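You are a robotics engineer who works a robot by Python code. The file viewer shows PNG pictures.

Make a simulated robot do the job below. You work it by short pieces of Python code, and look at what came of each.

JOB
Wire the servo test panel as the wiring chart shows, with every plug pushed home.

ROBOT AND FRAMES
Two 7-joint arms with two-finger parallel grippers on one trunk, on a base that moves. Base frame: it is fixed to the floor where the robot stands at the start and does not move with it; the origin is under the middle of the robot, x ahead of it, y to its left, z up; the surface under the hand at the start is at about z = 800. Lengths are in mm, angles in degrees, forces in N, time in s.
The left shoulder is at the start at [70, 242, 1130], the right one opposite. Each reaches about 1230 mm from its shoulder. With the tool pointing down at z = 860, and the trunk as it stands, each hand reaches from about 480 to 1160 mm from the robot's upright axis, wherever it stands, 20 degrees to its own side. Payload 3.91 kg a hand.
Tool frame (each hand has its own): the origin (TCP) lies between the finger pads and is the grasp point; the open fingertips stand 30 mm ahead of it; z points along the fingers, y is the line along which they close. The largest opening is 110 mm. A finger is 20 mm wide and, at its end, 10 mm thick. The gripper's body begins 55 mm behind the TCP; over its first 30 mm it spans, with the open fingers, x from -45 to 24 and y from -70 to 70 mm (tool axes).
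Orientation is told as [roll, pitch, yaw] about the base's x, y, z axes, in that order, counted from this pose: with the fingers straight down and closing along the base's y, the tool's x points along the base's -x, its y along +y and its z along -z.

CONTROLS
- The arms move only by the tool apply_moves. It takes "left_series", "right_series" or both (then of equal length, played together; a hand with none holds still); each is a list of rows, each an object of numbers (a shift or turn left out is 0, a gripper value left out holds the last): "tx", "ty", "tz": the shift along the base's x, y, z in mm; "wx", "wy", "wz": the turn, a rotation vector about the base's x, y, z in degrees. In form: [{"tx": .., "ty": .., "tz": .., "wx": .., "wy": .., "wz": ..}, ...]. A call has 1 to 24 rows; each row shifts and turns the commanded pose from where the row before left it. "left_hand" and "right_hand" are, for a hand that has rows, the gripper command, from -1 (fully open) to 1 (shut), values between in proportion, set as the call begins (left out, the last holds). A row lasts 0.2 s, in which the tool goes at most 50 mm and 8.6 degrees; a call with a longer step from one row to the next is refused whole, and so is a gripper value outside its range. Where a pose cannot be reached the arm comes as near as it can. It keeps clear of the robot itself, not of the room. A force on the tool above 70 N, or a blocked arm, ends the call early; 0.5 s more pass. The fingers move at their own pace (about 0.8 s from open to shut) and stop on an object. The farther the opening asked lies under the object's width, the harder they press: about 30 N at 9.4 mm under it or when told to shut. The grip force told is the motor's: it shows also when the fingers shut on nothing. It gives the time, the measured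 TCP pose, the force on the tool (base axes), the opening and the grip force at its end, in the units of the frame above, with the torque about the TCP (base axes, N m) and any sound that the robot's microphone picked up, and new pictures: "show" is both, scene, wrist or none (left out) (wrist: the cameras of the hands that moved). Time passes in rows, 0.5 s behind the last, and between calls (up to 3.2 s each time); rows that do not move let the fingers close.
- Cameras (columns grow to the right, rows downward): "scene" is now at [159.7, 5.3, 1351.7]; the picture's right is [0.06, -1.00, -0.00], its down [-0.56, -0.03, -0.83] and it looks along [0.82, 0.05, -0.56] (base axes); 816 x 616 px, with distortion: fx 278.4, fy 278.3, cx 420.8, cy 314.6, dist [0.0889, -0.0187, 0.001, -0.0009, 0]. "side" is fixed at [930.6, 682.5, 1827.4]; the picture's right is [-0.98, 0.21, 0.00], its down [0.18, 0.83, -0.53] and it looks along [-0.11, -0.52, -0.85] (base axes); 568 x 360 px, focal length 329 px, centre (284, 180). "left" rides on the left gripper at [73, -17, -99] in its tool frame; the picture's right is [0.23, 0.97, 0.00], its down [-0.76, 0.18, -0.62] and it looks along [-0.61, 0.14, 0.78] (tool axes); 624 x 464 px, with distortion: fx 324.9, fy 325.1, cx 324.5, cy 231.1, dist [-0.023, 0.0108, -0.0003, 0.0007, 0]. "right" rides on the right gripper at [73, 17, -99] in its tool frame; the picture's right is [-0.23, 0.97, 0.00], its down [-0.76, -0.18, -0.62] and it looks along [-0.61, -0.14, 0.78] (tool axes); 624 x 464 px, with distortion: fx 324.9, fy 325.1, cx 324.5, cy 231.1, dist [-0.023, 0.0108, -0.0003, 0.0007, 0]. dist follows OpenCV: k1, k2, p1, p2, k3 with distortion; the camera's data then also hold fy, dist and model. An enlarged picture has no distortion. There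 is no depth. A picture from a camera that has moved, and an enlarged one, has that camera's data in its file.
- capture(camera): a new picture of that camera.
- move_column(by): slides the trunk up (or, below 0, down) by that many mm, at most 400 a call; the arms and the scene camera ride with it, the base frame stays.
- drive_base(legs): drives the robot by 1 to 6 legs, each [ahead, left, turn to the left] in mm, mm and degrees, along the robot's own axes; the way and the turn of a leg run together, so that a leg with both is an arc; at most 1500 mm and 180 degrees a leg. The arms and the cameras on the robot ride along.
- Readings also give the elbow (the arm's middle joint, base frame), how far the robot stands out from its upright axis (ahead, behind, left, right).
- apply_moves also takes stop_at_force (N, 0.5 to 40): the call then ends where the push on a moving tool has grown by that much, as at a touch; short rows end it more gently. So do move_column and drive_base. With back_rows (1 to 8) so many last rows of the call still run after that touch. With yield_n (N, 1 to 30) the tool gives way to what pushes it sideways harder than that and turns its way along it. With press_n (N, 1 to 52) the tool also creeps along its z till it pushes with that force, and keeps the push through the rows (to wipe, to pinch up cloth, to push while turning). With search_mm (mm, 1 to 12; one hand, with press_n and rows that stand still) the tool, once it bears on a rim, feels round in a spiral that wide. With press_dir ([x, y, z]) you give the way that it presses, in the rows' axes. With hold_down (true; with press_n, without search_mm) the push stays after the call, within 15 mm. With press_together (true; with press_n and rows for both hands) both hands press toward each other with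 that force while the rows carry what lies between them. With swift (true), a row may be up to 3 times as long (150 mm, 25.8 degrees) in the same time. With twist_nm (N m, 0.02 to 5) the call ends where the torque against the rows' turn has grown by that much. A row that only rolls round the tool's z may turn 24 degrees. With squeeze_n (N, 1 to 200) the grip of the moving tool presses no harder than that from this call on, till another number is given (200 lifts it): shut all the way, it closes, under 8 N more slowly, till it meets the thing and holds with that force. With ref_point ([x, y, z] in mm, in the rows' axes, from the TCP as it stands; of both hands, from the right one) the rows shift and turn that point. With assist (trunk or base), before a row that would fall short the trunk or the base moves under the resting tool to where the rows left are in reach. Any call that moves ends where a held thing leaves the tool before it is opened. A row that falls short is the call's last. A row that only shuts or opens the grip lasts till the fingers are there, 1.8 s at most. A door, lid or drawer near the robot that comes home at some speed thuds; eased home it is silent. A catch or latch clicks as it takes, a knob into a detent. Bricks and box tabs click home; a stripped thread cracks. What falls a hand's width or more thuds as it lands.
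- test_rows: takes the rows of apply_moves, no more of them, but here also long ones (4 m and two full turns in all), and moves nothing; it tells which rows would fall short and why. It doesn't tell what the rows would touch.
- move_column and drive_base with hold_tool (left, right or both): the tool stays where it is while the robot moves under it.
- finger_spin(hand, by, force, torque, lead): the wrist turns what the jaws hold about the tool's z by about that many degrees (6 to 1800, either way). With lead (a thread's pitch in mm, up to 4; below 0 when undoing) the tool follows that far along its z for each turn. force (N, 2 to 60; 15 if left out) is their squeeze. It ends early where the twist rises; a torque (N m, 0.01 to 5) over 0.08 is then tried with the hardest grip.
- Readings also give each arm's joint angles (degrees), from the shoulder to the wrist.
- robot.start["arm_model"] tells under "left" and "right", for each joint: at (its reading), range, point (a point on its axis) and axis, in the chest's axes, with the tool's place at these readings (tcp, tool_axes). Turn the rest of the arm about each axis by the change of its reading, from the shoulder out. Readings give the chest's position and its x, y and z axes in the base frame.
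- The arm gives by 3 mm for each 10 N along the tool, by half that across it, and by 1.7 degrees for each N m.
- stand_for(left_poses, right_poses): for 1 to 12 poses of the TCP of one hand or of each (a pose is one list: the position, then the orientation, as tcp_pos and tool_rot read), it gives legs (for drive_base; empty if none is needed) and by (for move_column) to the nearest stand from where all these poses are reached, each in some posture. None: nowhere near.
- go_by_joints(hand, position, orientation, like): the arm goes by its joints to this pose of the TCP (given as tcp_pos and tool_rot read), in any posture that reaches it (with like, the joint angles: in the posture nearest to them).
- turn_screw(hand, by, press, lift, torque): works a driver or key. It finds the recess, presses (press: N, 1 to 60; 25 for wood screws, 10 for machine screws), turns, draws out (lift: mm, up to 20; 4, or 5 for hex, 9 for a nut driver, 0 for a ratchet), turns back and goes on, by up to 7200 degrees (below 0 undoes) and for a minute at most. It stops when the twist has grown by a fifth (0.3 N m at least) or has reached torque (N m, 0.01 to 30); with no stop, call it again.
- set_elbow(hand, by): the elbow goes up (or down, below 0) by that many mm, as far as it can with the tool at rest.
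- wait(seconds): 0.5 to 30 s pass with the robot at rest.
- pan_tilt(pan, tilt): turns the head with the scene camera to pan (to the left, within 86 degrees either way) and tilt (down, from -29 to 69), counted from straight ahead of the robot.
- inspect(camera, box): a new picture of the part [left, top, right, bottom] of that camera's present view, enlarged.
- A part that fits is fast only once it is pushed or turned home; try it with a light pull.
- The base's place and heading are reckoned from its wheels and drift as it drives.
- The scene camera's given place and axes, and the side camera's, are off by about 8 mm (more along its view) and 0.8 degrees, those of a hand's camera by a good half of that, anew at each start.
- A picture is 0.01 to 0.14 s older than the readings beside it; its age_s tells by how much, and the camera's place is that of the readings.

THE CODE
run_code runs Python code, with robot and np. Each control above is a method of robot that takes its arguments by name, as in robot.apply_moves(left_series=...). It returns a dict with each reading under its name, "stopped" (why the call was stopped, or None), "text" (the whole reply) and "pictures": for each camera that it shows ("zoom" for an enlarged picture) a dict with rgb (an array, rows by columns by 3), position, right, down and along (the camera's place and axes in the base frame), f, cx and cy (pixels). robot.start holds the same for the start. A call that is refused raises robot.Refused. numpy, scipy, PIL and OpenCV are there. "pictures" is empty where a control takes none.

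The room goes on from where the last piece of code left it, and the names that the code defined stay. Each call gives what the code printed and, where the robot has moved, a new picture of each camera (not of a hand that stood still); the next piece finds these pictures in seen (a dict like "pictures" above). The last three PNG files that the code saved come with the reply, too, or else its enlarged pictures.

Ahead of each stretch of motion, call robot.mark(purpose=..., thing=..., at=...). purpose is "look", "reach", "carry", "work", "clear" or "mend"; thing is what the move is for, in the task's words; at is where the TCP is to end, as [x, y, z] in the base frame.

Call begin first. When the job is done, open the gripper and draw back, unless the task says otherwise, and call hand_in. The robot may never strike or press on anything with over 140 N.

Request:
begin()

```text
The code runs in /workdir/runs/start0.
t: 0.0
left_tcp_pos: [603.6, 216.4, 1198.5]
left_tool_rot: [0.0, 0.1, 0.0]
left_ft_force: [-0.7, -0.2, -0.2]
left_ft_torque: [0.0, -0.02, 0.01]
left_width: 110.0
left_finger_force: 0.0
left_joint angles: [93.5, 50.4, -61.6, 120.1, -71.6, 115.2, -105.6]
left_elbow: [436.3, 638.4, 1169.2]
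right_tcp_pos: [768.7, -372.7, 1164.5]
right_tool_rot: [0.1, 0.1, 0.0]
right_ft_force: [0.3, 0.2, 0.0]
right_ft_torque: [0.0, 0.01, -0.02]
right_width: 110.2
right_finger_force: 0.0
right_joint angles: [89.6, 54.3, -63.8, 98.4, -86.6, 115.3, -135.3]
right_elbow: [411.2, -661.7, 1143.1]
trunk travel left (down, up): [-575.0, 365.0]
robot x, y, heading: [0.1, 1.9, -0.1]
stands out: [836.0, 270.0, 729.0, 759.0]
chest position: [9.7, -1.1, 1131.0]
chest axes: [[1.0, 0.0, -0.0093], [0.0, 1.0, 0.0006], [0.0093, -0.0006, 1.0]]
head pan, tilt: [3.6, 33.7]
at 0 s; pictures: scene, right, left, side
```

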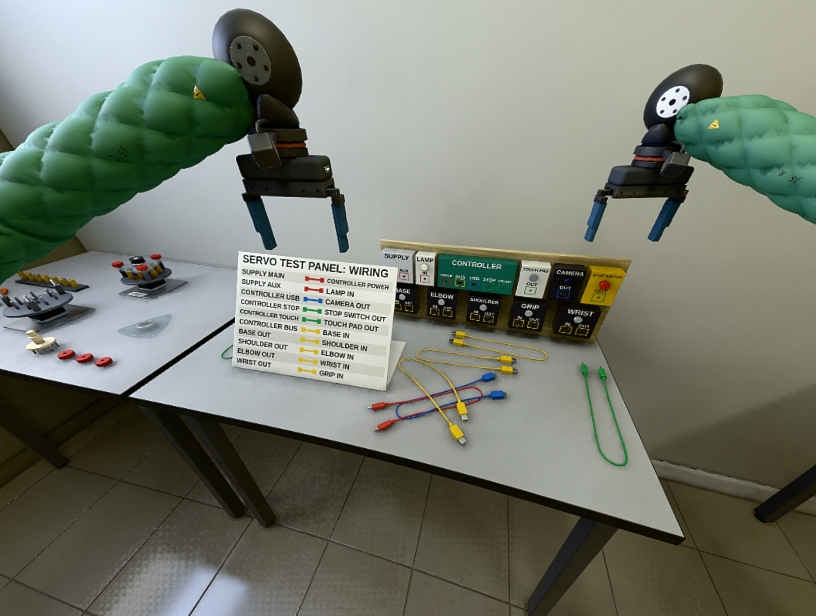

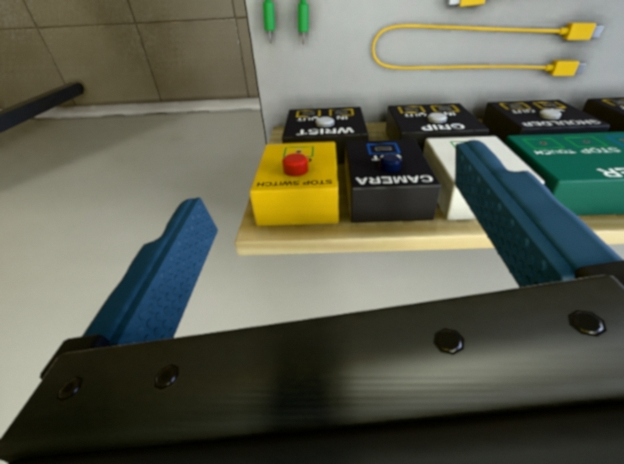

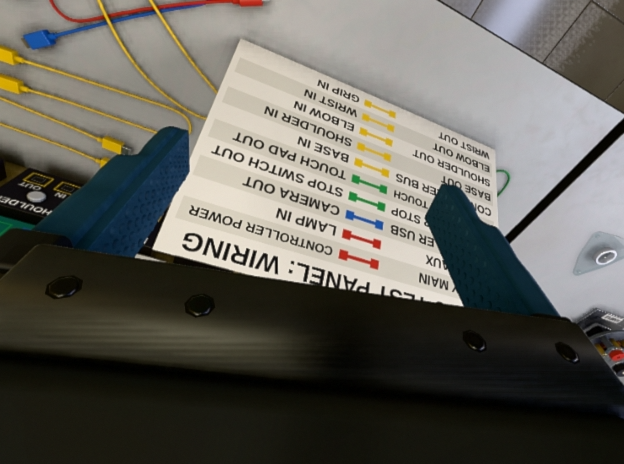

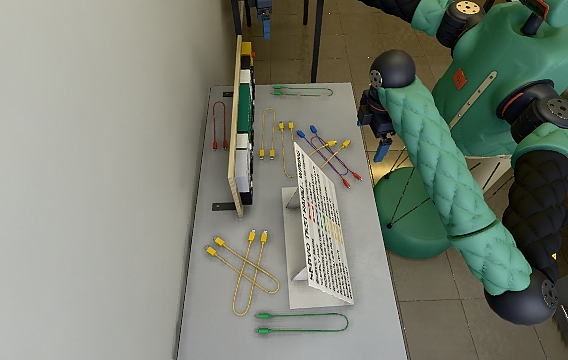

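```python
from PIL import Image
import cv2, json
print(robot.start.keys())
for k,v in robot.start['pictures'].items():
    print(k,{kk:vv for kk,vv in v.items() if kk!='rgb'})
print(robot.start['arm_model'])
a=robot.inspect(camera='scene',box=[225,240,415,400])
b=robot.inspect(camera='scene',box=[375,235,515,345])
c=robot.inspect(camera='scene',box=[495,245,635,355])
print(c['text'])
```

```text
dict_keys(['stopped', 'text', 't', 'left_tcp_pos', 'left_tool_rot', 'left_ft_force', 'left_ft_torque', 'left_width', 'left_finger_force', 'left_joint angles', 'left_elbow', 'right_tcp_pos', 'right_tool_rot', 'right_ft_force', 'right_ft_torque', 'right_width', 'right_finger_force', 'right_joint angles', 'right_elbow', 'trunk travel left (down, up)', 'robot x, y, heading', 'stands out', 'chest position', 'chest axes', 'head pan, tilt', 'pictures', 'arm_model'])
scene {'position': array([ 159.7,    5.3, 1351.7]), 'right': array([ 0.0627, -0.998 , -0.0012]), 'down': array([-0.5618, -0.0343, -0.8265]), 'along': array([ 0.8249,  0.0525, -0.5629]), 'f': 278.4, 'cx': 420.8, 'cy': 314.6, 'fy': 278.3, 'dist': array([ 0.0889, -0.0187,  0.001 , -0.0009,  0.    ]), 'model': 'radial', 'age_s': 0.047}
right {'position': array([ 696.7, -355.8, 1263. ]), 'right': array([ 0.2263,  0.9741, -0.0013]), 'down': array([ 0.7616, -0.1761,  0.6237]), 'along': array([ 0.6073, -0.1422, -0.7816]), 'f': 324.9, 'cx': 324.5, 'cy': 231.1, 'fy': 325.1, 'dist': array([-0.023 ,  0.0108, -0.0003,  0.0007,  0.    ]), 'model': 'radial', 'age_s': 0.032}
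left {'position': array([ 530.2,  199.1, 1296.7]), 'right': array([-0.2268,  0.974 ,  0.0016]), 'down': array([0.7626, 0.1765, 0.6224]), 'along': array([ 0.606 ,  0.1423, -0.7827]), 'f': 324.9, 'cx': 324.5, 'cy': 231.1, 'fy': 325.1, 'dist': array([-0.023 ,  0.0108, -0.0003,  0.0007,  0.    ]), 'model': 'radial', 'age_s': 0.037}
side {'position': array([ 930.6,  682.5, 1827.4]), 'right': array([-0.9768,  0.2143,  0.    ]), 'down': array([ 0.1814,  0.8266, -0.5328]), 'along': array([-0.1142, -0.5204, -0.8463]), 'f': 328.9, 'cx': 284.0, 'cy': 180.0, 'age_s': 0.102}
{'left': {'at': [93.49, 50.35, -61.56, 120.09, -71.62, 115.19, -105.59], 'range': [[-66.0, 170.0], [-23.0, 147.0], [-147.0, 147.0], [2.0, 144.0], [-164.0, 164.0], [-115.0, 115.0], [-172.0, 172.0]], 'point': [[59.5, 156.6, 1.2], [59.5, 243.2, 1.1], [162.8, 368.1, 8.3], [427.6, 638.8, 44.5], [497.7, 514.0, 124.4], [577.9, 218.2, 270.5], [578.9, 218.2, 215.5]], 'axis': [[0.0, -1.0, 0.0006], [-0.0702, 0.0006, 0.9975], [-0.6365, -0.77, -0.0443], [0.4275, -0.3044, -0.8512], [-0.2363, 0.8712, -0.4303], [0.9629, 0.2695, 0.0168], [-0.0176, 0.0004, 0.9998]], 'slides': [False, False, False, False, False, False, False], 'tcp': [581.3, 218.1, 80.5], 'tool_axes': [[-0.9998, -0.0008, -0.0176], [-0.0008, 1.0, -0.0004], [0.0176, -0.0004, -0.9998]]}, 'right': {'at': [89.6, 54.34, -63.77, 98.41, -86.59, 115.34, -135.29], 'range': [[-66.0, 170.0], [-23.0, 147.0], [-147.0, 147.0], [2.0, 144.0], [-164.0, 164.0], [-115.0, 115.0], [-172.0, 172.0]], 'point': [[59.5, -155.2, 1.4], [59.5, -241.8, 1.5], [154.1, -373.6, 1.8], [401.8, -661.8, 18.9], [528.5, -587.1, 91.4], [744.0, -371.1, 240.2], [745.0, -371.1, 185.2]], 'axis': [[0.0, -1.0, 0.0006], [0.0023, -0.0006, -1.0], [0.5829, -0.8125, 0.0019], [-0.3612, -0.2571, 0.8963], [0.6347, 0.6364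, 0.4383], [-0.7034, 0.7107, -0.0133], [0.0176, -0.0013, -0.9998]], 'slides': [False, False, False, False, False, False, False], 'tcp': [747.3, -371.3, 50.3], 'tool_axes': [[-0.9998, -0.0001, -0.0176], [-0.0001, 1.0, -0.0013], [0.0176, -0.0013, -0.9998]]}}
5.61 times; it has an f, cx and cy of its own
at 0 s; pictures: 002_zoom.png, 003_zoom.png, 004_zoom.png
```

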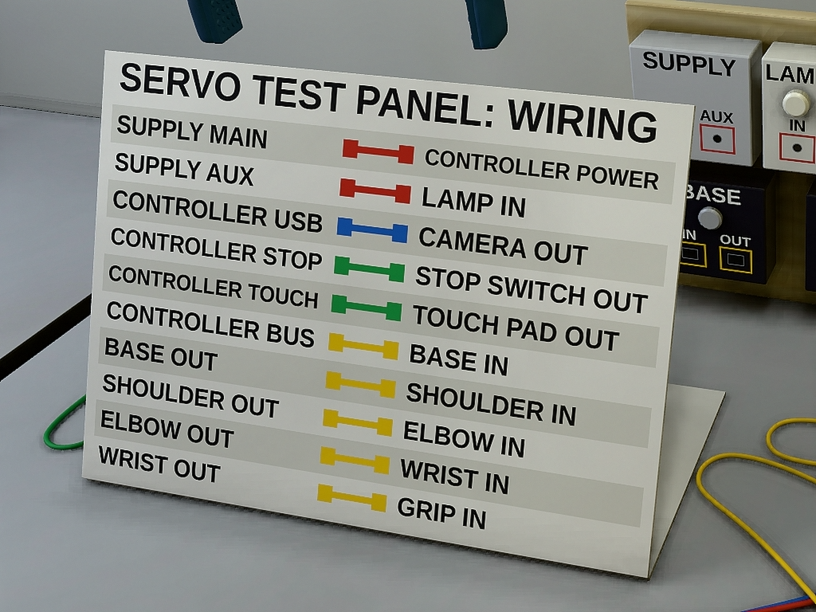

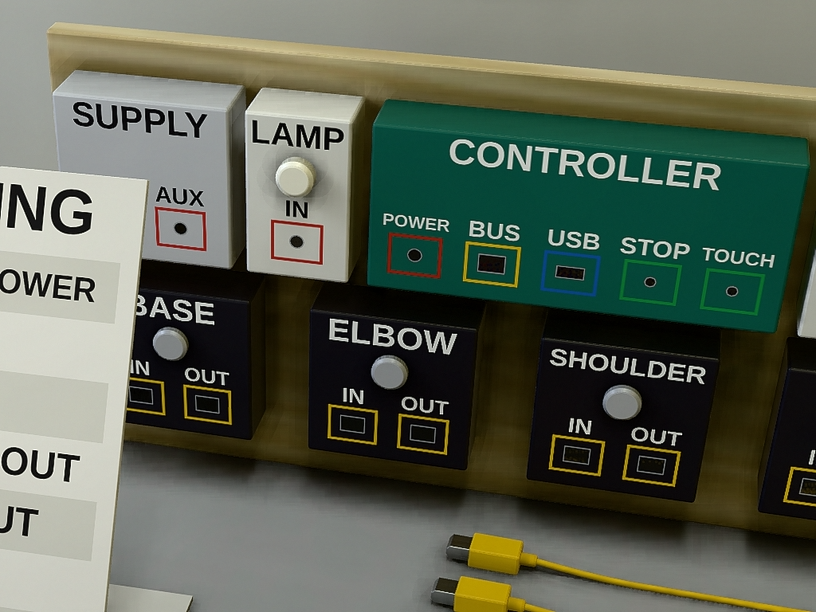

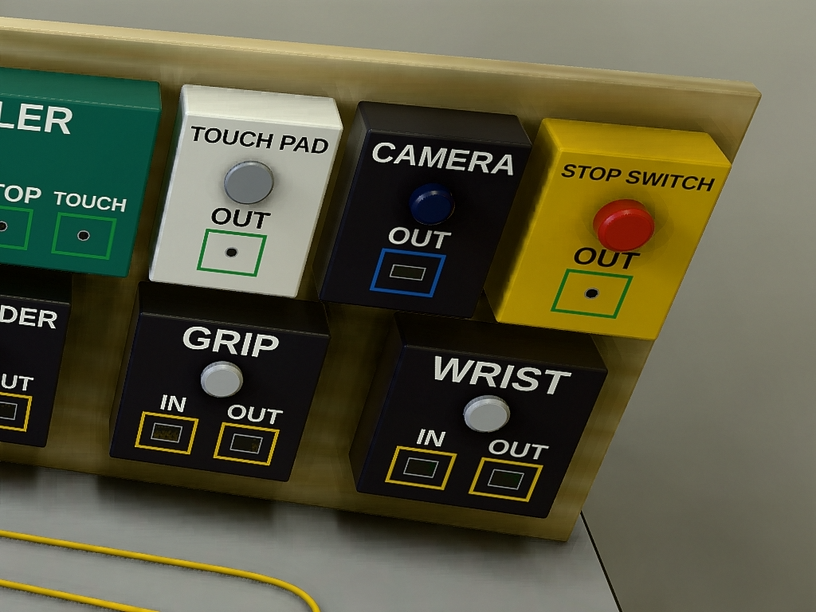

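```python
d=robot.inspect(camera='scene',box=[360,320,560,470])
e=robot.inspect(camera='side',box=[190,70,380,215])
f=robot.inspect(camera='side',box=[185,205,375,350])
```

```text
at 0 s; pictures: 005_zoom.png, 006_zoom.png, 007_zoom.png
```

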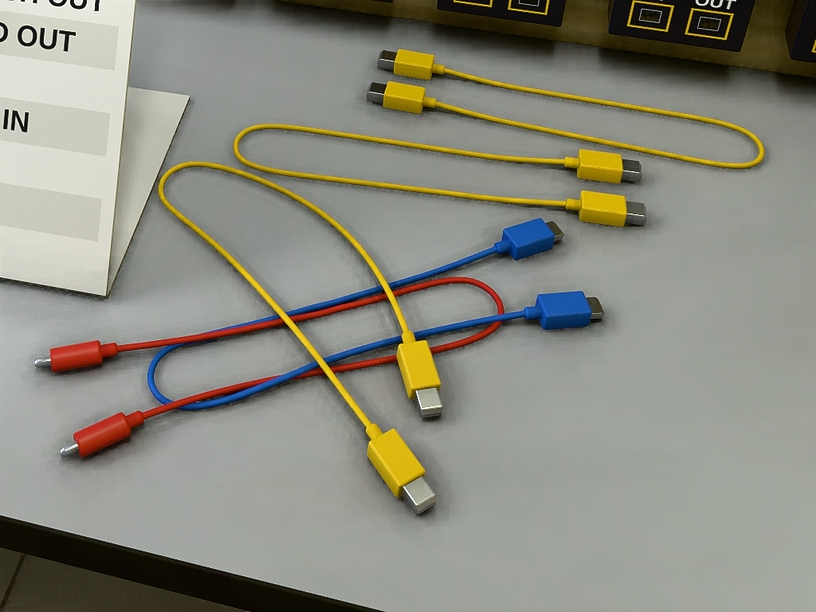

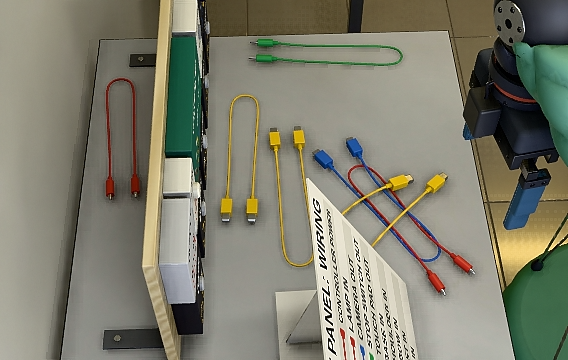

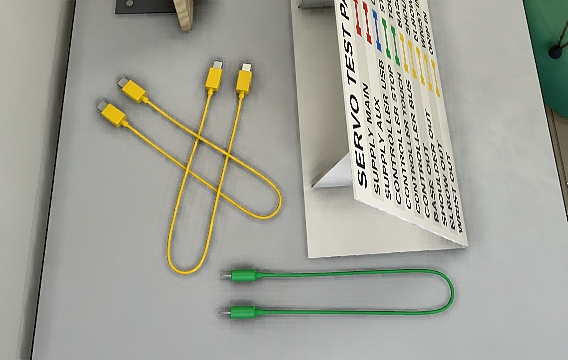

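```python
from scipy.spatial.transform import Rotation as Rot
from scipy.optimize import least_squares
np.set_printoptions(precision=2,suppress=True,linewidth=160)
def camR(c): return np.array([c['right'],c['down'],c['along']]).T
def Kof(c): return np.array([[c['f'],0,c['cx']],[0,c.get('fy',c['f']),c['cy']],[0,0,1.]])
def ray(c,u,v):
    if c.get('dist') is not None:
        n=cv2.undistortPointsIter(np.array([[[u,v]]],float),Kof(c),np.array(c['dist']),None,None,(3,50,1e-9))[0,0]
    else: n=np.array([(u-c['cx'])/c['f'],(v-c['cy'])/c.get('fy',c['f'])])
    d=camR(c)@np.array([n[0],n[1],1]); return np.array(c['position'],float),d/np.linalg.norm(d)
def onz(c,u,v,z):
    p,d=ray(c,u,v); return p+d*(z-p[2])/d[2]
def proj(c,P):
    P=np.atleast_2d(np.array(P,float)); q=(P-c['position'])@camR(c)
    dist=np.array(c['dist']) if c.get('dist') is not None else np.zeros(5)
    return cv2.projectPoints(q,np.zeros(3),np.zeros(3),Kof(c),dist)[0][:,0]
def tri(*obs):
    A=np.zeros((3,3));b=np.zeros(3);rs=[]
    for c,u,v in obs:
        p,d=ray(c,u,v);M=np.eye(3)-np.outer(d,d);A+=M;b+=M@p;rs.append((p,M))
    X=np.linalg.solve(A,b); return X,np.array([np.linalg.norm(M@(X-p)) for p,M in rs])
Z=lambda r:r['pictures']['zoom']
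za,zb,zc,zd,ze,zf=[Z(x) for x in (a,b,c,d,e,f)]
for z in (za,zb,zc,zd,ze,zf): print({k:v for k,v in z.items() if k!='rgb'},z['rgb'].shape)
S=robot.start['pictures']
print('plugs')
for n,p,q in [('y1a',(408,64),(252,206)),('y1b',(403,96),(227,206)),('y2a',(600,165),(275,139)),('y2b',(603,206),(299,138)),('b a',(528,238),(324,158)),('b b',(562,309),(354,148)),('y3a',(419,367),(398,182)),('y3b',(395,460),(437,182)),('ra',(76,356),(436,281)),('rb',(102,434),(462,262))]:
    print(n,tri((zd,*p),(ze,*q)))
print('table corners',onz(S['scene'],684,538,800),onz(S['scene'],130,394,800),onz(S['scene'],597,340,800))
for p in [(348,82),(210,86),(178,358),(408,358)]: print(onz(S['side'],*p,800))
print('panel',tri((zb,50,30),(ze,143,266)), tri((zc,760,97),(S['right'],236,241)))
print('stop btn',tri((zc,624,224),(S['right'],295,163)))
print('cam btn',tri((zc,431,203),(S['right'],391,163)))
print('wrist led',tri((zc,486,413),(S['right'],325,122)))
print('grip led',tri((zc,221,380),(S['right'],438,118)))
print('sh led',tri((zb,621,403),(S['right'],551,114)))
print('chart',tri((za,105,51),(zf,354,197)),tri((za,694,106),(ze,306,178)),tri((za,83,478),(zf,467,246)))
```

```text
{'position': array([ 159.7,    5.3, 1351.7]), 'right': array([ 0.06, -1.  , -0.  ]), 'down': array([-0.56, -0.03, -0.83]), 'along': array([ 0.82,  0.05, -0.56]), 'f': 1072.2, 'cx': 782.0, 'cy': 285.8, 'age_s': 0.047} (612, 816, 3)
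{'position': array([ 159.7,    5.3, 1351.7]), 'right': array([ 0.06, -1.  , -0.  ]), 'down': array([-0.56, -0.03, -0.83]), 'along': array([ 0.82,  0.05, -0.56]), 'f': 1556.8, 'cx': 274.5, 'cy': 442.1, 'age_s': 0.047} (612, 816, 3)
{'position': array([ 159.7,    5.3, 1351.7]), 'right': array([ 0.06, -1.  , -0.  ]), 'down': array([-0.56, -0.03, -0.83]), 'along': array([ 0.82,  0.05, -0.56]), 'f': 1562.3, 'cx': -375.6, 'cy': 386.8, 'age_s': 0.047} (612, 816, 3)
{'position': array([ 159.7,    5.3, 1351.7]), 'right': array([ 0.06, -1.  , -0.  ]), 'down': array([-0.56, -0.03, -0.83]), 'along': array([ 0.82,  0.05, -0.56]), 'f': 1152.5, 'cx': 250.4, 'cy': -18.1, 'age_s': 0.047} (612, 816, 3)
{'position': array([ 930.6,  682.5, 1827.4]), 'right': array([-0.98,  0.21,  0.  ]), 'down': array([ 0.18,  0.83, -0.53]), 'along': array([-0.11, -0.52, -0.85]), 'f': 816.6, 'cx': 281.5, 'cy': 273.1, 'age_s': 0.102} (360, 568, 3)
{'position': array([ 930.6,  682.5, 1827.4]), 'right': array([-0.98,  0.21,  0.  ]), 'down': array([ 0.18,  0.83, -0.53]), 'along': array([-0.11, -0.52, -0.85]), 'f': 816.6, 'cx': 293.9, 'cy': -62.1, 'age_s': 0.102} (360, 568, 3)
plugs
y1a (array([815.82, -62.23, 833.14]), array([5.33, 5.33]))
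y1b (array([844.13, -77.26, 795.2 ]), array([13.18, 13.18]))
y2a (array([ 747.95, -195.29,  812.01]), array([1.98, 1.98]))
y2b (array([ 709.1 , -189.71,  811.8 ]), array([1.55, 1.55]))
b a (array([ 679.01, -138.43,  811.76]), array([2.63, 2.63]))
b b (array([ 625.59, -151.15,  809.1 ]), array([2.2, 2.2]))
y3a (array([576.81, -64.55, 813.04]), array([2.95, 2.95]))
y3b (array([517.34, -49.13, 815.34]), array([3.56, 3.56]))
ra (array([573.94, 125.78, 813.43]), array([5.62, 5.62]))
rb (array([525.91, 102.64, 813.38]), array([5.83, 5.83]))
table corners [ 377.76 -391.1   800.  ] [594.42 721.8  800.  ] [ 865.12 -483.34  800.  ]
[ 395.16 -400.86  800.  ]
[1010.14 -508.97  800.  ]
[1201.14  553.82  800.  ]
[582.63 689.52 800.  ]
panel (array([ 974.31,  175.46, 1063.89]), array([4.02, 4.02])) (array([ 846.39, -464.47, 1062.49]), array([0.13, 0.13]))
stop btn (array([ 814.16, -408.33, 1013.02]), array([0.74, 0.74]))
cam btn (array([ 833.07, -329.55, 1011.45]), array([0.32, 0.32]))
wrist led (array([ 825.86, -385.57,  899.09]), array([0.21, 0.21]))
grip led (array([ 850.03, -260.8 ,  897.99]), array([0.28, 0.28]))
sh led (array([ 874.12, -136.05,  897.4 ]), array([0.01, 0.01]))
chart (array([ 831.06,  507.39, 1072.35]), array([6.42, 6.42])) (array([ 770.88,   96.62, 1070.04]), array([2.91, 2.91])) (array([681.55, 528.93, 813.27]), array([6.07, 6.07]))
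at 0 s; pictures: none, as the robot has not moved
```

```python
ang=np.radians(-11.3)
N=np.array([np.cos(ang),np.sin(ang),0]); U=np.array([-np.sin(ang),np.cos(ang),0]); W=np.array([0,0,1.])
def nuz(P): P=np.asarray(P,float); return np.array([P@N,P@U,P[2]])
def xyz(n,u,z): return N*n+U*u+W*z
def onn(c,u,v,n):
    p,d=ray(c,u,v); return p+d*(n-p@N)/(d@N)
for p in [(660,477),(750,499),(812,518)]: print('base',nuz(onz(S['scene'],*p,0)))
for p in [(50,111),(255,98)]: print('base r',nuz(onz(S['right'],*p,0)))
for p in [(348,82),(210,86),(178,358),(408,358)]: print('table',nuz(onz(S['side'],*p,803)))
for p in [(110,187),(135,186),(120,79),(130,62),(103,340)]: print('red2',nuz(onz(ze,*p,808)))
print('panel top',nuz([974.31,175.46,1063.89]),nuz([846.39,-464.47,1062.49]))
print('leds',nuz([825.86,-385.57,899.09]),nuz([874.12,-136.05,897.4]),nuz([814.16,-408.33,1013.02]))
for n,p in [('y4a',(133,90)),('y4b',(112,115)),('y5a',(215,78)),('y5b',(245,81)),('g2a',(243,275)),('g2b',(243,312)),('g2u',(453,292)),('chartbase',(307,257)),('chartbase',(467,246))]: print(n,nuz(onz(zf,*p,808)))
for n,p in [('chartbase',(276,292))]: print(n,nuz(onz(ze,*p,805)))
print('chart',nuz([831.06,507.39,1072.35]),nuz([770.88,96.62,1070.04]),nuz(onz(zd,108,296,803)),nuz(onz(zd,189,96,803)))
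g=robot.inspect(camera='side',box=[200,80,296,176])
h=robot.inspect(camera='scene',box=[440,380,510,450])
i=robot.inspect(camera='right',box=[245,90,465,235])
```

```text
base [1099.23 -821.33    0.  ]
base [ 1105.11 -1133.74     0.  ]
base [ 1088.99 -1320.25     0.  ]
base r [ 1132.43 -1293.54     0.  ]
base r [1112.45 -487.11    0.  ]
table [ 466.96 -312.25  803.  ]
table [1089.38 -297.81  803.  ]
table [1068.49  778.66  803.  ]
table [437.23 790.49 803.  ]
red2 [1034.66   44.17  808.  ]
red2 [995.32  42.91 808.  ]
red2 [1039.39 -193.08  808.  ]
red2 [1025.37 -234.44  808.  ]
red2 [1019.2   316.15  808.  ]
panel top [ 921.04  362.97 1063.89] [ 920.99 -289.62 1062.49]
leds [ 885.4  -216.27  899.09] [883.83  37.87 897.4 ] [ 878.39 -240.88 1013.02]
y4a [983.62 443.24 808.  ]
y4b [1007.92  477.11  808.  ]
y5a [875.93 428.36 808.  ]
y5b [835.94 433.36 808.  ]
g2a [835.12 675.16 808.  ]
g2b [834.54 714.9  808.  ]
g2u [591.55 698.2  808.  ]
chartbase [759.65 656.58 808.  ]
chartbase [568.63 647.72 808.  ]
chartbase [775.36 240.5  805.  ]
chart [ 715.53  660.4  1072.35] [ 737.    245.8  1070.04] [586.27 240.76 803.  ] [777.8  249.59 803.  ]
at 0 s; pictures: 008_zoom.png, 009_zoom.png, 010_zoom.png
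```

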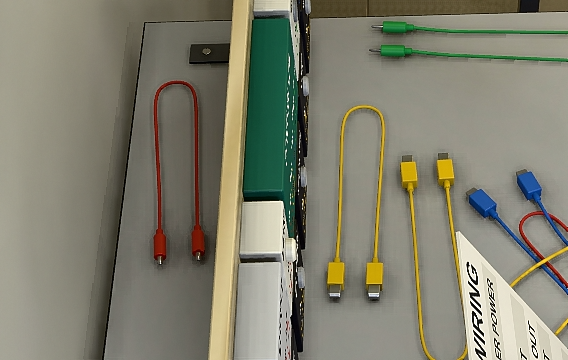

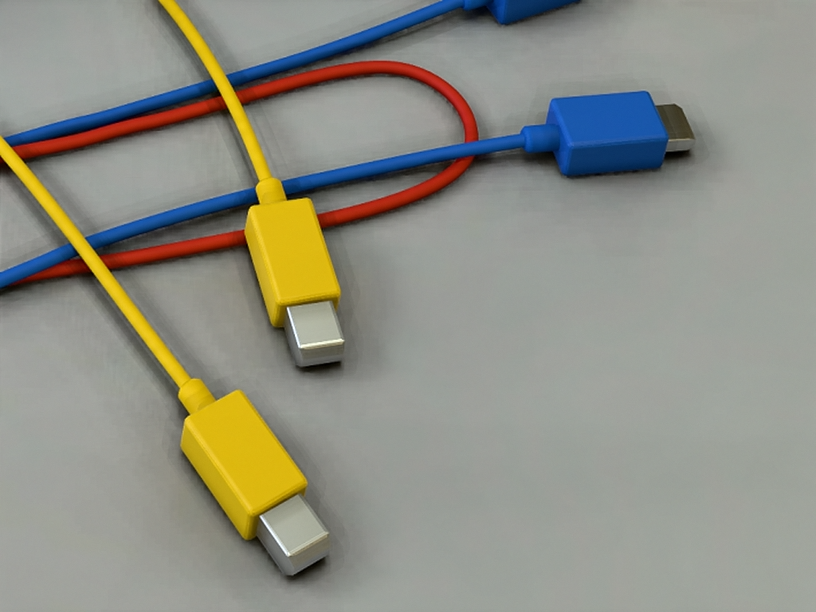

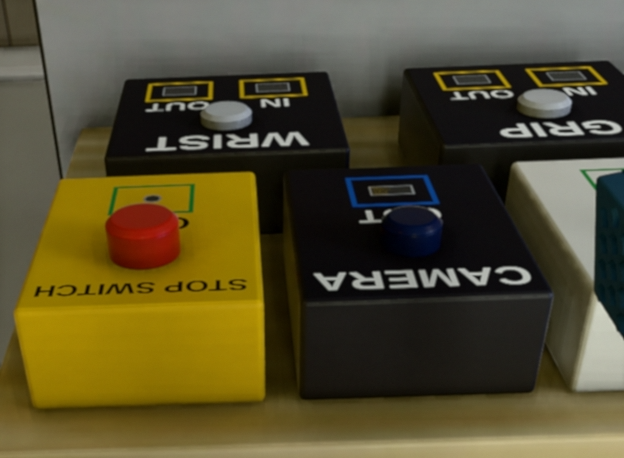

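```python
j=robot.inspect(camera='scene',box=[100,0,440,260])
k=robot.inspect(camera='scene',box=[560,50,816,250])
l=robot.inspect(camera='side',box=[300,40,500,170])
```

```text
at 0 s; pictures: 011_zoom.png, 012_zoom.png, 013_zoom.png
```

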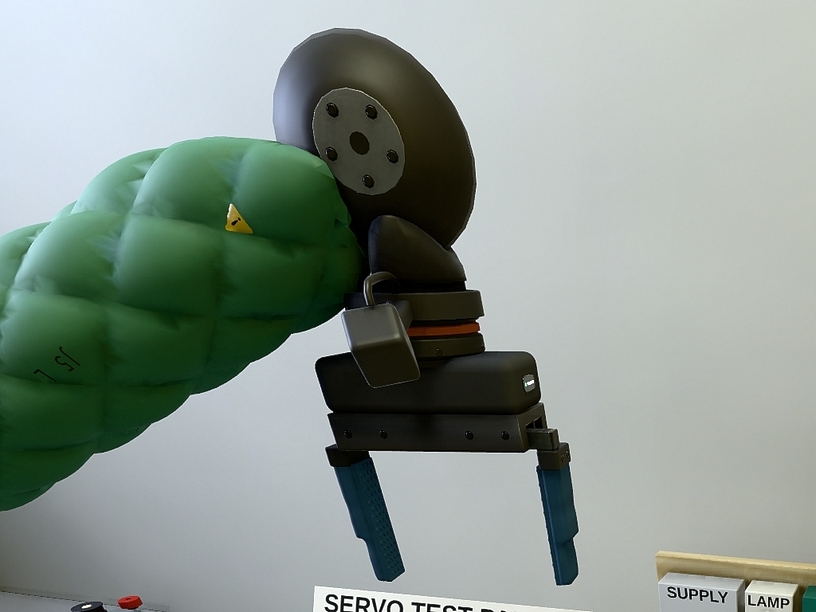

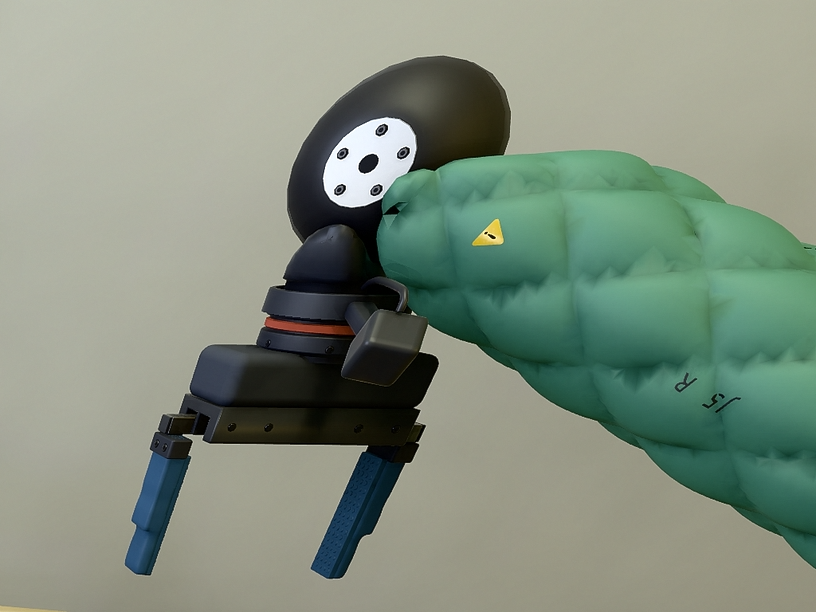

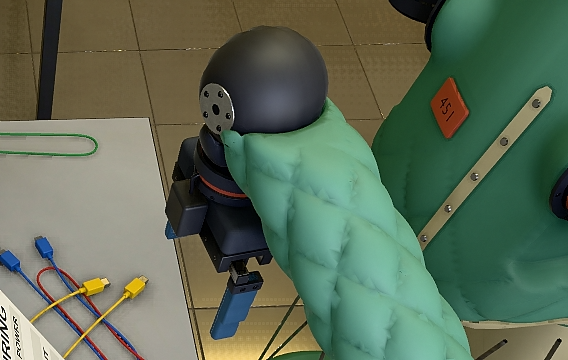

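```python
zi=Z(i); zh=Z(h); zg=Z(g); zj=Z(j); zk=Z(k); zl=Z(l)
for n,p,q in [('wr out',(506,479),(180,91)),('wr in',(420,467),(272,88)),('gr out',(246,443),(471,80)),('gr in',(166,432),(564,76)),('cam',(407,272),(391,190)),('stop',(592,293),(152,199))]:
    X,r=tri((zc,*p),(zi,*q)); print(n,nuz(X),r)
pix={'AUX':(zb,180.5,228.5),'LAMP':(zb,296.5,241.5),'POWER':(zb,414.5,255.5),'BUS':(zb,491.5,263.5),'USB':(zb,570,273),'STOP':(zb,650,282),'TOUCH':(zb,731.5,291),
'BASE_IN':(zb,141,396),'BASE_OUT':(zb,207.5,404),'ELBOW_IN':(zb,352,424),'ELBOW_OUT':(zb,422.5,434),'SH_IN':(zb,576.5,455),'SH_OUT':(zb,651,464.5),
'TOUCH2':(zc,83.5,235.5),'PAD':(zc,231.5,252.5),'CAM':(zc,407,272),'SW':(zc,592,293),'GRIP_IN':(zc,166,432),'GRIP_OUT':(zc,246,443),'WRIST_IN':(zc,420,467),'WRIST_OUT':(zc,506,479)}
for n,(cc,u,v) in pix.items(): print(n,nuz(onn(cc,u,v,890)))
print('plug corners')
for p in [(181,418),(241,390),(307,475),(246,507),(247,540),(291,556),(329,535),(292,577)]: print(p,nuz(onz(zh,*p,818)))
for p in [(549,98),(647,91),(668,138),(568,146),(567,176),(694,137)]: print(p,nuz(onz(zh,*p,816)))
for n,p in [('y1a',(408,60)),('y1b',(403,92)),('y2a',(600,161)),('y2b',(603,202)),('ba',(528,234)),('bb',(562,305)),('y3a',(419,363)),('y3b',(395,456)),('ra',(76,356)),('rb',(102,434))]: print(n,nuz(onz(zd,*p,815)))
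m=robot.inspect(camera='scene',box=[560,350,660,475])
n_=robot.inspect(camera='left',box=[400,160,600,330])
o=robot.inspect(camera='right',box=[60,180,260,360])
```

```text
wr out [ 888.17 -237.13  859.62] [0.17 0.17]
wr in [ 888.49 -196.57  859.01] [0.25 0.25]
gr out [ 887.69 -110.31  858.9 ] [0.15 0.15]
gr in [887.58 -69.77 858.38] [0.51 0.51]
cam [ 886.15 -160.57  971.77] [0.41 0.41]
stop [ 886.52 -241.72  972.32] [0.16 0.16]
AUX [890.   285.81 966.89]
LAMP [890.   220.   967.45]
POWER [890.   155.26 967.54]
BUS [890.   114.21 968.26]
USB [890.    73.19 968.2 ]
STOP [890.    32.33 968.54]
TOUCH [890.    -8.37 968.96]
BASE_IN [890.   314.67 852.94]
BASE_OUT [890.   273.29 854.1 ]
ELBOW_IN [890.   186.19 854.72]
ELBOW_OUT [890.   144.98 854.86]
SH_IN [890.    57.78 855.7 ]
SH_OUT [890.    16.98 856.53]
TOUCH2 [890.    -8.63 968.81]
PAD [890.   -80.09 969.2 ]
CAM [ 890.   -161.21  969.99]
SW [ 890.   -242.88  970.56]
GRIP_IN [890.   -69.68 857.1 ]
GRIP_OUT [ 890.   -110.63  857.44]
WRIST_IN [ 890.  -196.8  858.1]
WRIST_OUT [ 890.   -238.    858.33]
plug corners
(181, 418) [518.74  71.15 818.  ]
(241, 390) [529.95  58.47 818.  ]
(307, 475) [511.53  39.99 818.  ]
(246, 507) [499.79  52.53 818.  ]
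(247, 540) [491.71  51.04 818.  ]
(291, 556) [490.4   40.76 818.  ]
(329, 535) [497.75  33.06 818.  ]
(292, 577) [485.42  39.82 818.  ]
(549, 98) [642.23  -8.38 816.  ]
(647, 91) [651.55 -34.1  816.  ]
(668, 138) [636.51 -39.98 816.  ]
(568, 146) [626.93 -14.24 816.  ]
(567, 176) [616.8 -14.5 816. ]
(694, 137) [638.64 -46.7  816.  ]
y1a [846.43  98.24 815.  ]
y1b [808.17  96.21 815.  ]
y2a [770.11 -42.93 815.  ]
y2b [731.14 -45.37 815.  ]
ba [690.48  -0.36 815.  ]
bb [638.67 -23.23 815.  ]
y3a [576.7   52.03 815.  ]
y3b [516.33  55.95 815.  ]
ra [532.15 238.45 815.  ]
rb [489.61 206.63 815.  ]
at 0 s; pictures: 014_zoom.png, 015_zoom.png, 016_zoom.png
```

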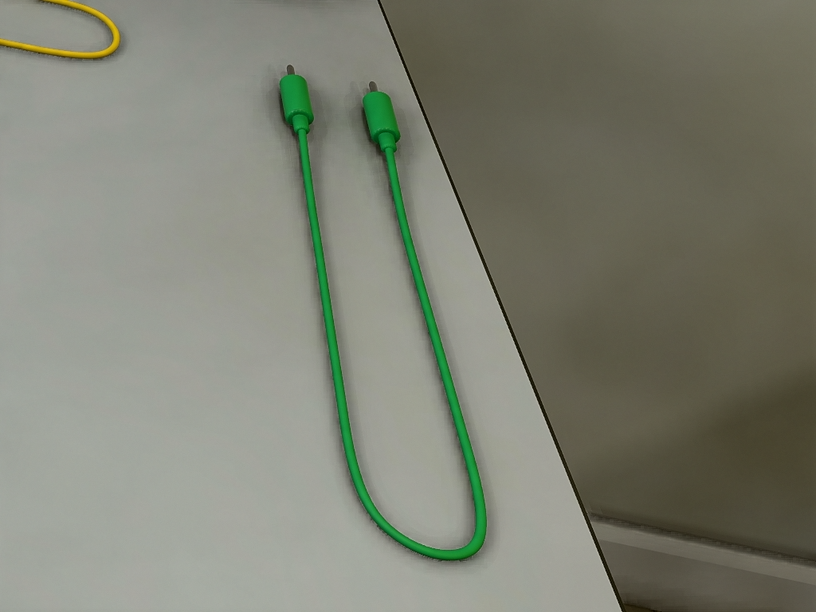

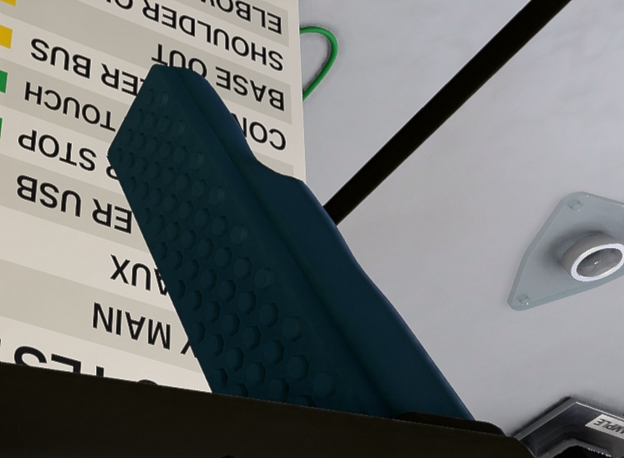

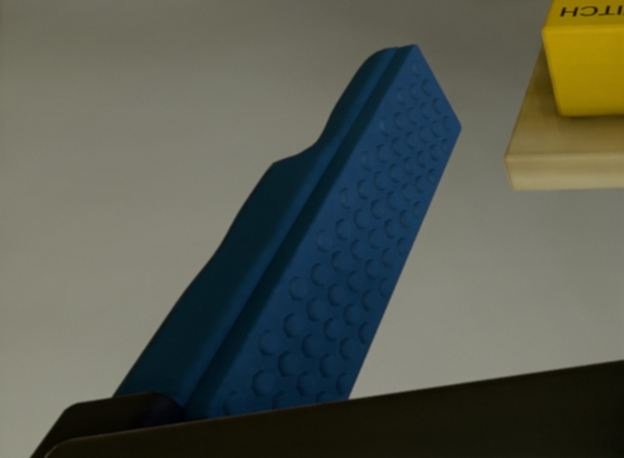

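```python
AM=robot.start['arm_model']
R0=np.diag([-1.,1,-1])
def rpy2R(r): return Rot.from_euler('xyz',r,degrees=True).as_matrix()@R0
def R2rpy(R): return Rot.from_matrix(R@R0.T).as_euler('xyz',degrees=True)
ST=dict(robot.start)
def chest(st=None):
    st=st or ST
    return np.array(st['chest position'],float),np.array(st['chest axes'],float).T
def rod(a,t):
    K=np.array([[0,-a[2],a[1]],[a[2],0,-a[0]],[-a[1],a[0],0]]);return np.eye(3)+np.sin(t)*K+(1-np.cos(t))*K@K
_AM={h:dict(at=np.array(AM[h]['at']),pt=np.array(AM[h]['point']),ax=np.array([np.array(x)/np.linalg.norm(x) for x in AM[h]['axis']]),tcp=np.array(AM[h]['tcp']),R=Rot.from_matrix(np.array(AM[h]['tool_axes']).T).as_matrix(),rg=np.array(AM[h]['range'])) for h in ('left','right')}
def fk(h,q,ch=None):
    m=_AM[h];cp,cR=ch or chest();R=cR.copy();t=cp.copy();pts=[];axs=[]
    for i in range(7):
        pts.append(R@m['pt'][i]+t);axs.append(R@m['ax'][i])
        Ri=rod(m['ax'][i],np.radians(q[i]-m['at'][i]));t=t+R@(m['pt'][i]-Ri@m['pt'][i]);R=R@Ri
    return R@m['tcp']+t,R@m['R'],np.array(pts),np.array(axs)
for h in ('left','right'):
    p,R,pts,axs=fk(h,ST[h+'_joint angles']);print(h,p,R2rpy(R),ST[h+'_tcp_pos'],pts[3],ST[h+'_elbow'],np.linalg.norm(np.diff(pts,axis=0),axis=1))
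l1=robot.inspect(camera='left',box=[130,20,330,270])
print(robot.test_rows(left_series=[dict(tx=100,ty=50,tz=0,wz=60)])['text'])
print('chart TR',[ (nuz(X),r) for X,r in [tri((za,694,106),(ze,306,178),(S['left'],152,256)),tri((za,694,106),(S['left'],152,256))]])
print('chart BR',[ (nuz(X),r) for X,r in [tri((za,648,577),(S['left'],240,39))]])
for p in [(103,361),(143,326),(120,332),(170,318),(153,290)]: print('neighbour',nuz(onz(S['scene'],*p,803)))
l2=robot.inspect(camera='side',box=[272,130,392,320])
```

```text
left [ 591.67  217.38 1206.  ] [ 0.04 -0.44  0.07] [603.6, 216.4, 1198.5] [ 437.37  637.99 1171.93] [436.3, 638.4, 1169.2] [ 86.6  162.25 380.41 163.93 339.53  55.01]
right [ 757.74 -371.92 1173.88] [-0.03 -0.48  0.04] [768.7, -372.7, 1164.5] [ 411.98 -662.67 1145.75] [411.2, -661.7, 1143.1] [ 86.6  162.24 380.41 163.98 339.47  55.01]
every row is in reach
chart TR [(array([ 736.46,  242.43, 1070.94]), array([5.65, 2.07, 5.69])), (array([ 725.84,  241.38, 1077.6 ]), array([4.46, 4.46]))]
chart BR [(array([580.09, 232.29, 818.43]), array([6.36, 6.36]))]
neighbour [ 509.05 1002.69  803.  ]
neighbour [ 653.1  1065.75  803.  ]
neighbour [ 613.93 1097.01  803.  ]
neighbour [ 706.93 1031.44  803.  ]
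neighbour [ 837.25 1261.97  803.  ]
at 0 s; pictures: scene, side, 017_zoom.png, 019_zoom.png
```

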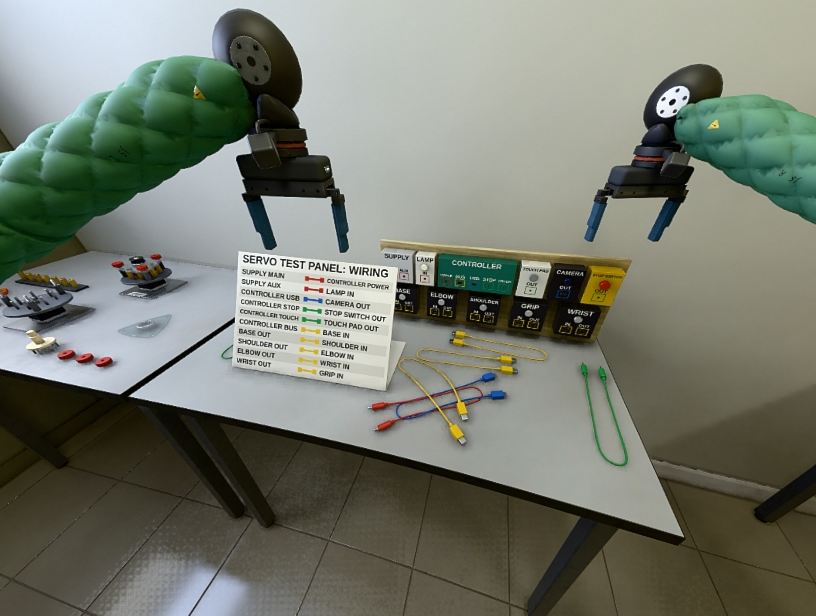

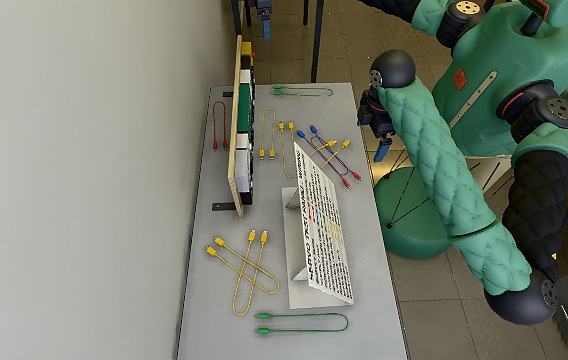

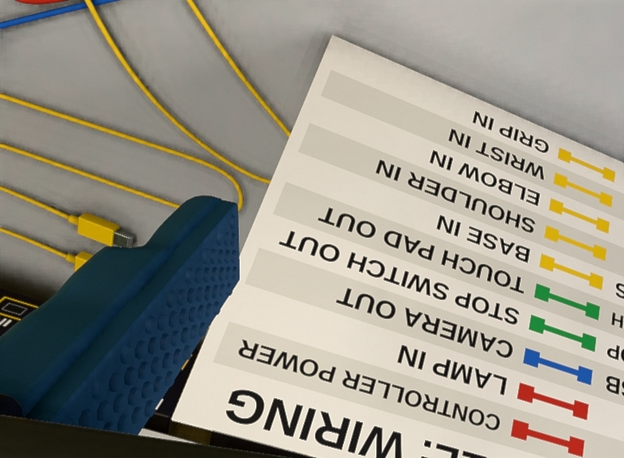

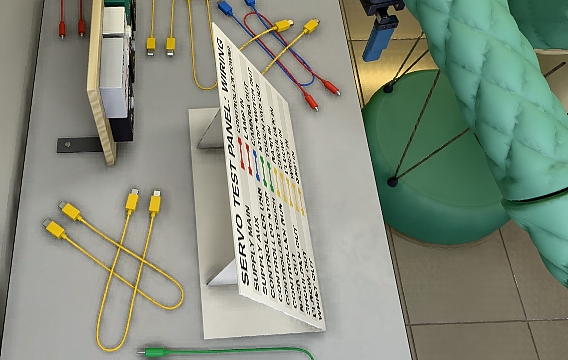

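```python
def pose(h,st=None):
    st=st or ST
    return np.array(st[h+'_tcp_pos'],float),rpy2R(st[h+'_tool_rot'])
def save(img,name):
    Image.fromarray(np.ascontiguousarray(img)).save(name)
def drawpts(c,P,img=None,col=(255,0,255),r=2):
    img=c['rgb'].copy() if img is None else img
    for u,v in proj(c,P):
        if abs(u)<5000 and abs(v)<5000: cv2.circle(img,(int(round(u*8)),int(round(v*8))),r*8,col,1,cv2.LINE_AA,3)
    return img
def fingerpts(h,w,st=None):
    p,R=pose(h,st);L=[]
    for s in (1,-1):
        for x in (10,-10):
            for z in (30,0,-30): L.append([x,s*w/2,z])
        L.append([10,s*(w/2+10),30])
    return np.array(L)@R.T+p
ims=[]
for h,boxes in (('left',([120,110,230,200],[400,165,510,255])),('right',([140,180,250,270],[430,120,540,210]))):
    row=[]
    for bx in boxes:
        z=Z(robot.inspect(camera=h,box=bx)); row.append(drawpts(z,fingerpts(h,110))); globals()['zz_'+h+str(len(row))]=z
    hh=min(r.shape[0] for r in row); ims.append(np.hstack([r[:hh] for r in row]))
ww=min(i_.shape[1] for i_ in ims)
save(np.vstack([i_[:,:ww] for i_ in ims]),'f.png'); print([i_.shape for i_ in ims],[zz_left1['rgb'].shape])
save(np.hstack([drawpts(zj,fingerpts('left',110)),drawpts(zk,fingerpts('right',110))]),'g.png')
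for h in ('left','right'):
    p,R=pose(h);c_=S[h];print(h,R.T@(c_['position']-p),(R.T@camR(c_)).T)
```

```text
[(458, 1248, 3), (458, 1248, 3)] [(458, 624, 3)]
left [ 73.57 -17.3  -98.07] [[ 0.23  0.97 -0.  ]
 [-0.76  0.18 -0.62]
 [-0.61  0.14  0.78]]
right [ 72.17  17.07 -98.34] [[-0.23  0.97  0.  ]
 [-0.76 -0.18 -0.63]
 [-0.61 -0.14  0.78]]
at 0 s; pictures: f.png, g.png
```

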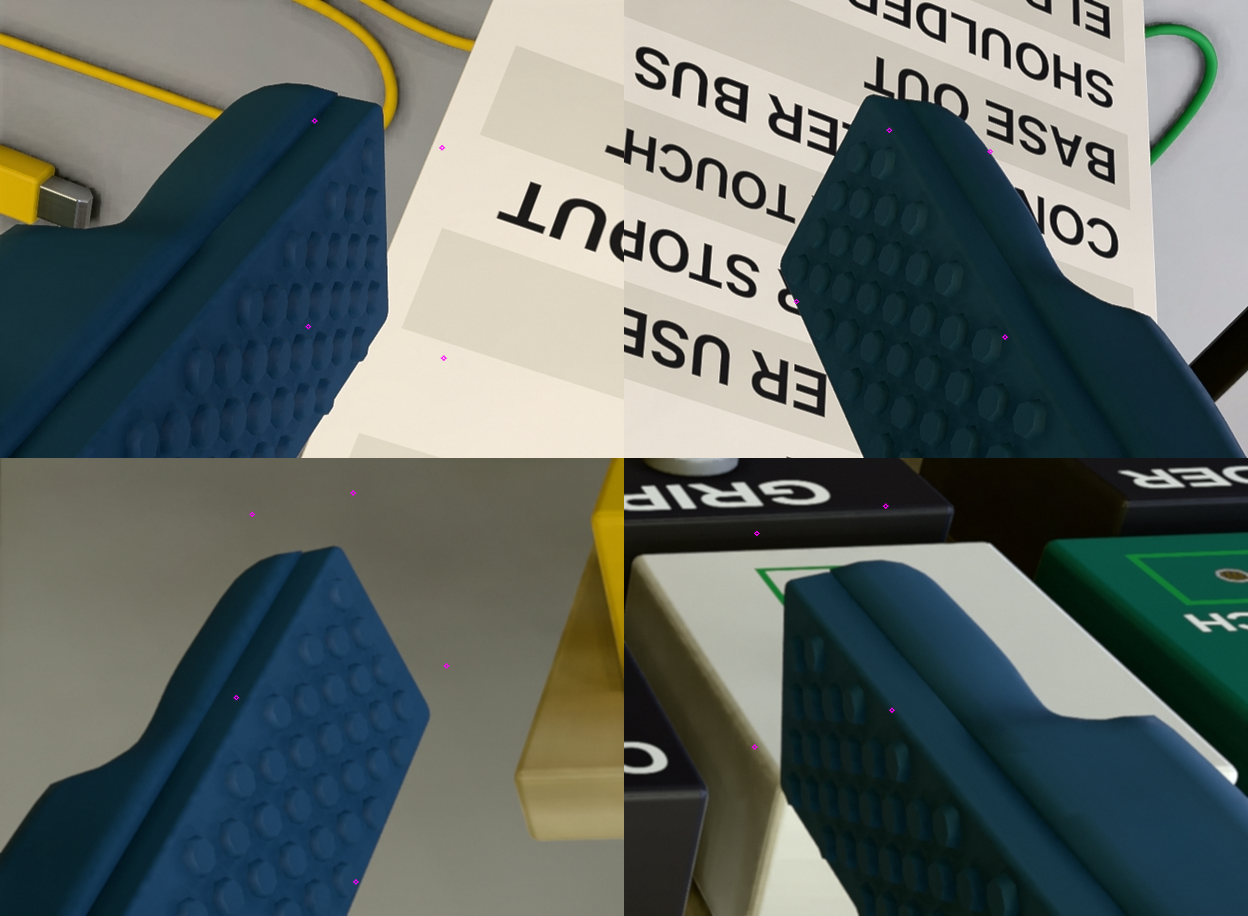

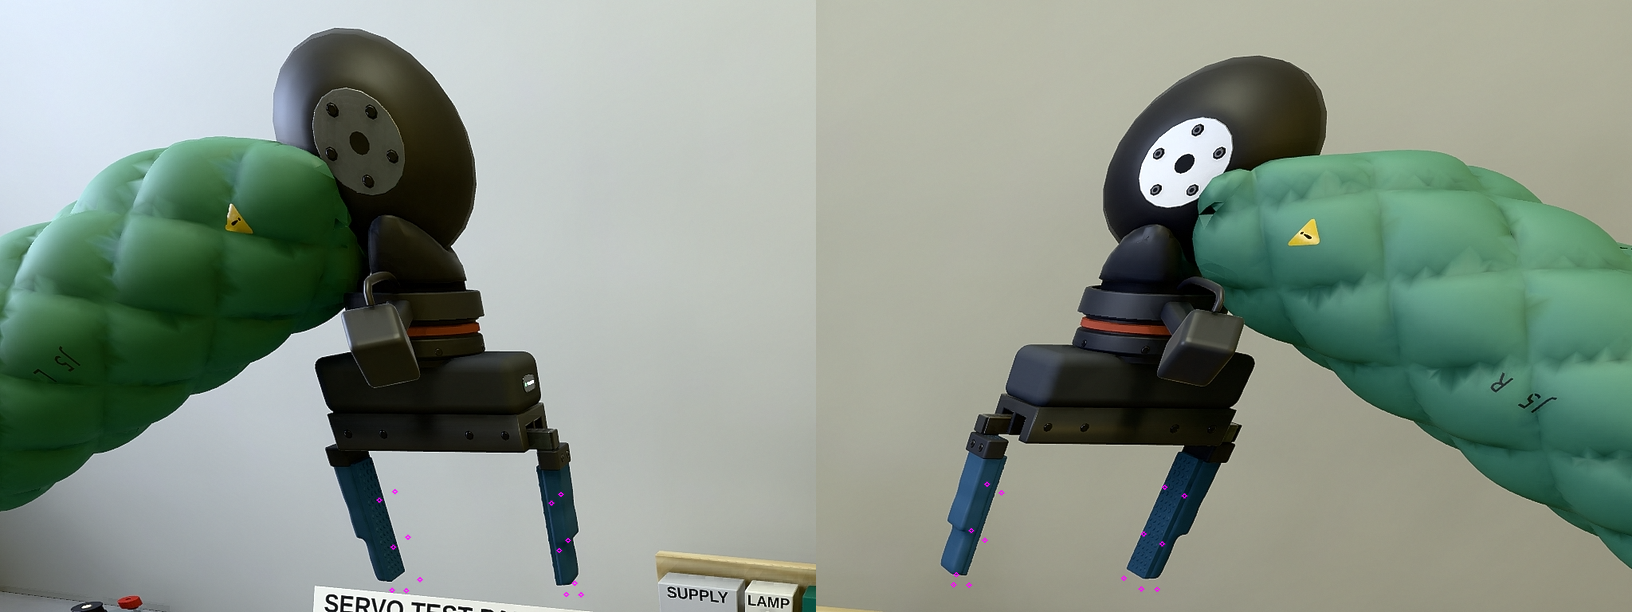

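```python
NOM={}
for h in ('left','right'):
    p,R=pose(h);c_=S[h]
    Rc=Rot.from_matrix(R.T@camR(c_)).as_matrix()
    s=1 if h=='left' else -1
    NOM[h]=dict(t=np.array([73.,-17*s,-99]),R=Rc)
# exact nominal axes: look at a point, right vector has no z part
for h in ('left','right'):
    al=(NOM['left']['R'][:,2]+NOM['right']['R'][:,2]*[1,-1,1])/2; al/=np.linalg.norm(al)
    if h=='right': al=al*[1,-1,1]
    rt=np.cross(al,[0,0,1.]); rt/=np.linalg.norm(rt); rt*=np.sign(rt[1])
    NOM[h]['R']=np.array([rt,np.cross(al,rt),al]).T; print(h,np.round(NOM[h]['R'].T,4).tolist())
CAL={h:np.zeros(6) for h in ('left','right','scene','side')}
def fixcam(c,x):
    c2=dict(c);R=camR(c);R=Rot.from_matrix(R).as_matrix()
    c2['position']=np.array(c['position'],float)+R@x[:3];R2=R@Rot.from_rotvec(np.radians(x[3:6])).as_matrix()
    c2['right'],c2['down'],c2['along']=R2.T;return c2
def toolcam(h,c):
    c2=dict(c);c2['position']=NOM[h]['t'];c2['right'],c2['down'],c2['along']=NOM[h]['R'].T;return c2
FOBS={'left':[(zz_left1,(382,104),(10,-1)),(zz_left1,(388,315),(-10,-1)),(zz_left2,(244,97),(10,1)),(zz_left2,(156,268),(-10,1))],
'right':[(zz_right1,(338,89),(10,-1)),(zz_right1,(430,257),(-10,-1)),(zz_right2,(162,124),(10,1)),(zz_right2,(158,334),(-10,1))]}
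for h in ('left','right'):
    def res(x):
        r=[]
        for c_,uv,(fx,s) in FOBS[h]:
            r+=list((proj(fixcam(toolcam(h,c_),x),[fx*x[7]/10,s*x[6],30])[0]-uv)/2)
        return np.r_[r,x[:3]/4,x[3:6]/0.4,(x[6]-55.3)/0.5,(x[7]-10)/0.5]
    so=least_squares(res,np.r_[np.zeros(6),55,10]);print(h,so.x,so.fun);CAL[h]=so.x[:6]
```

```text
left [[0.2288, 0.9735, -0.0], [-0.7603, 0.1787, -0.6245], [-0.608, 0.1429, 0.781]]
right [[-0.2292, 0.9734, 0.0], [-0.7599, -0.1789, -0.625], [-0.6083, -0.1432, 0.7807]]
left [ 2.82  1.65  3.22 -0.01  0.03  0.18 55.48  9.65] [-0.08 -0.02  0.17 -0.01  0.42  0.12 -0.51 -0.07  0.71  0.41  0.81 -0.02  0.07  0.45  0.36 -0.71]
right [-0.28 -4.27  4.7   0.14  0.03 -0.17 55.56  9.72] [-0.4  -0.06  0.54  0.07  0.05  0.13 -0.15 -0.19 -0.07 -1.07  1.18  0.34  0.07 -0.43  0.52 -0.57]
at 0 s; pictures: none, as the robot has not moved
```

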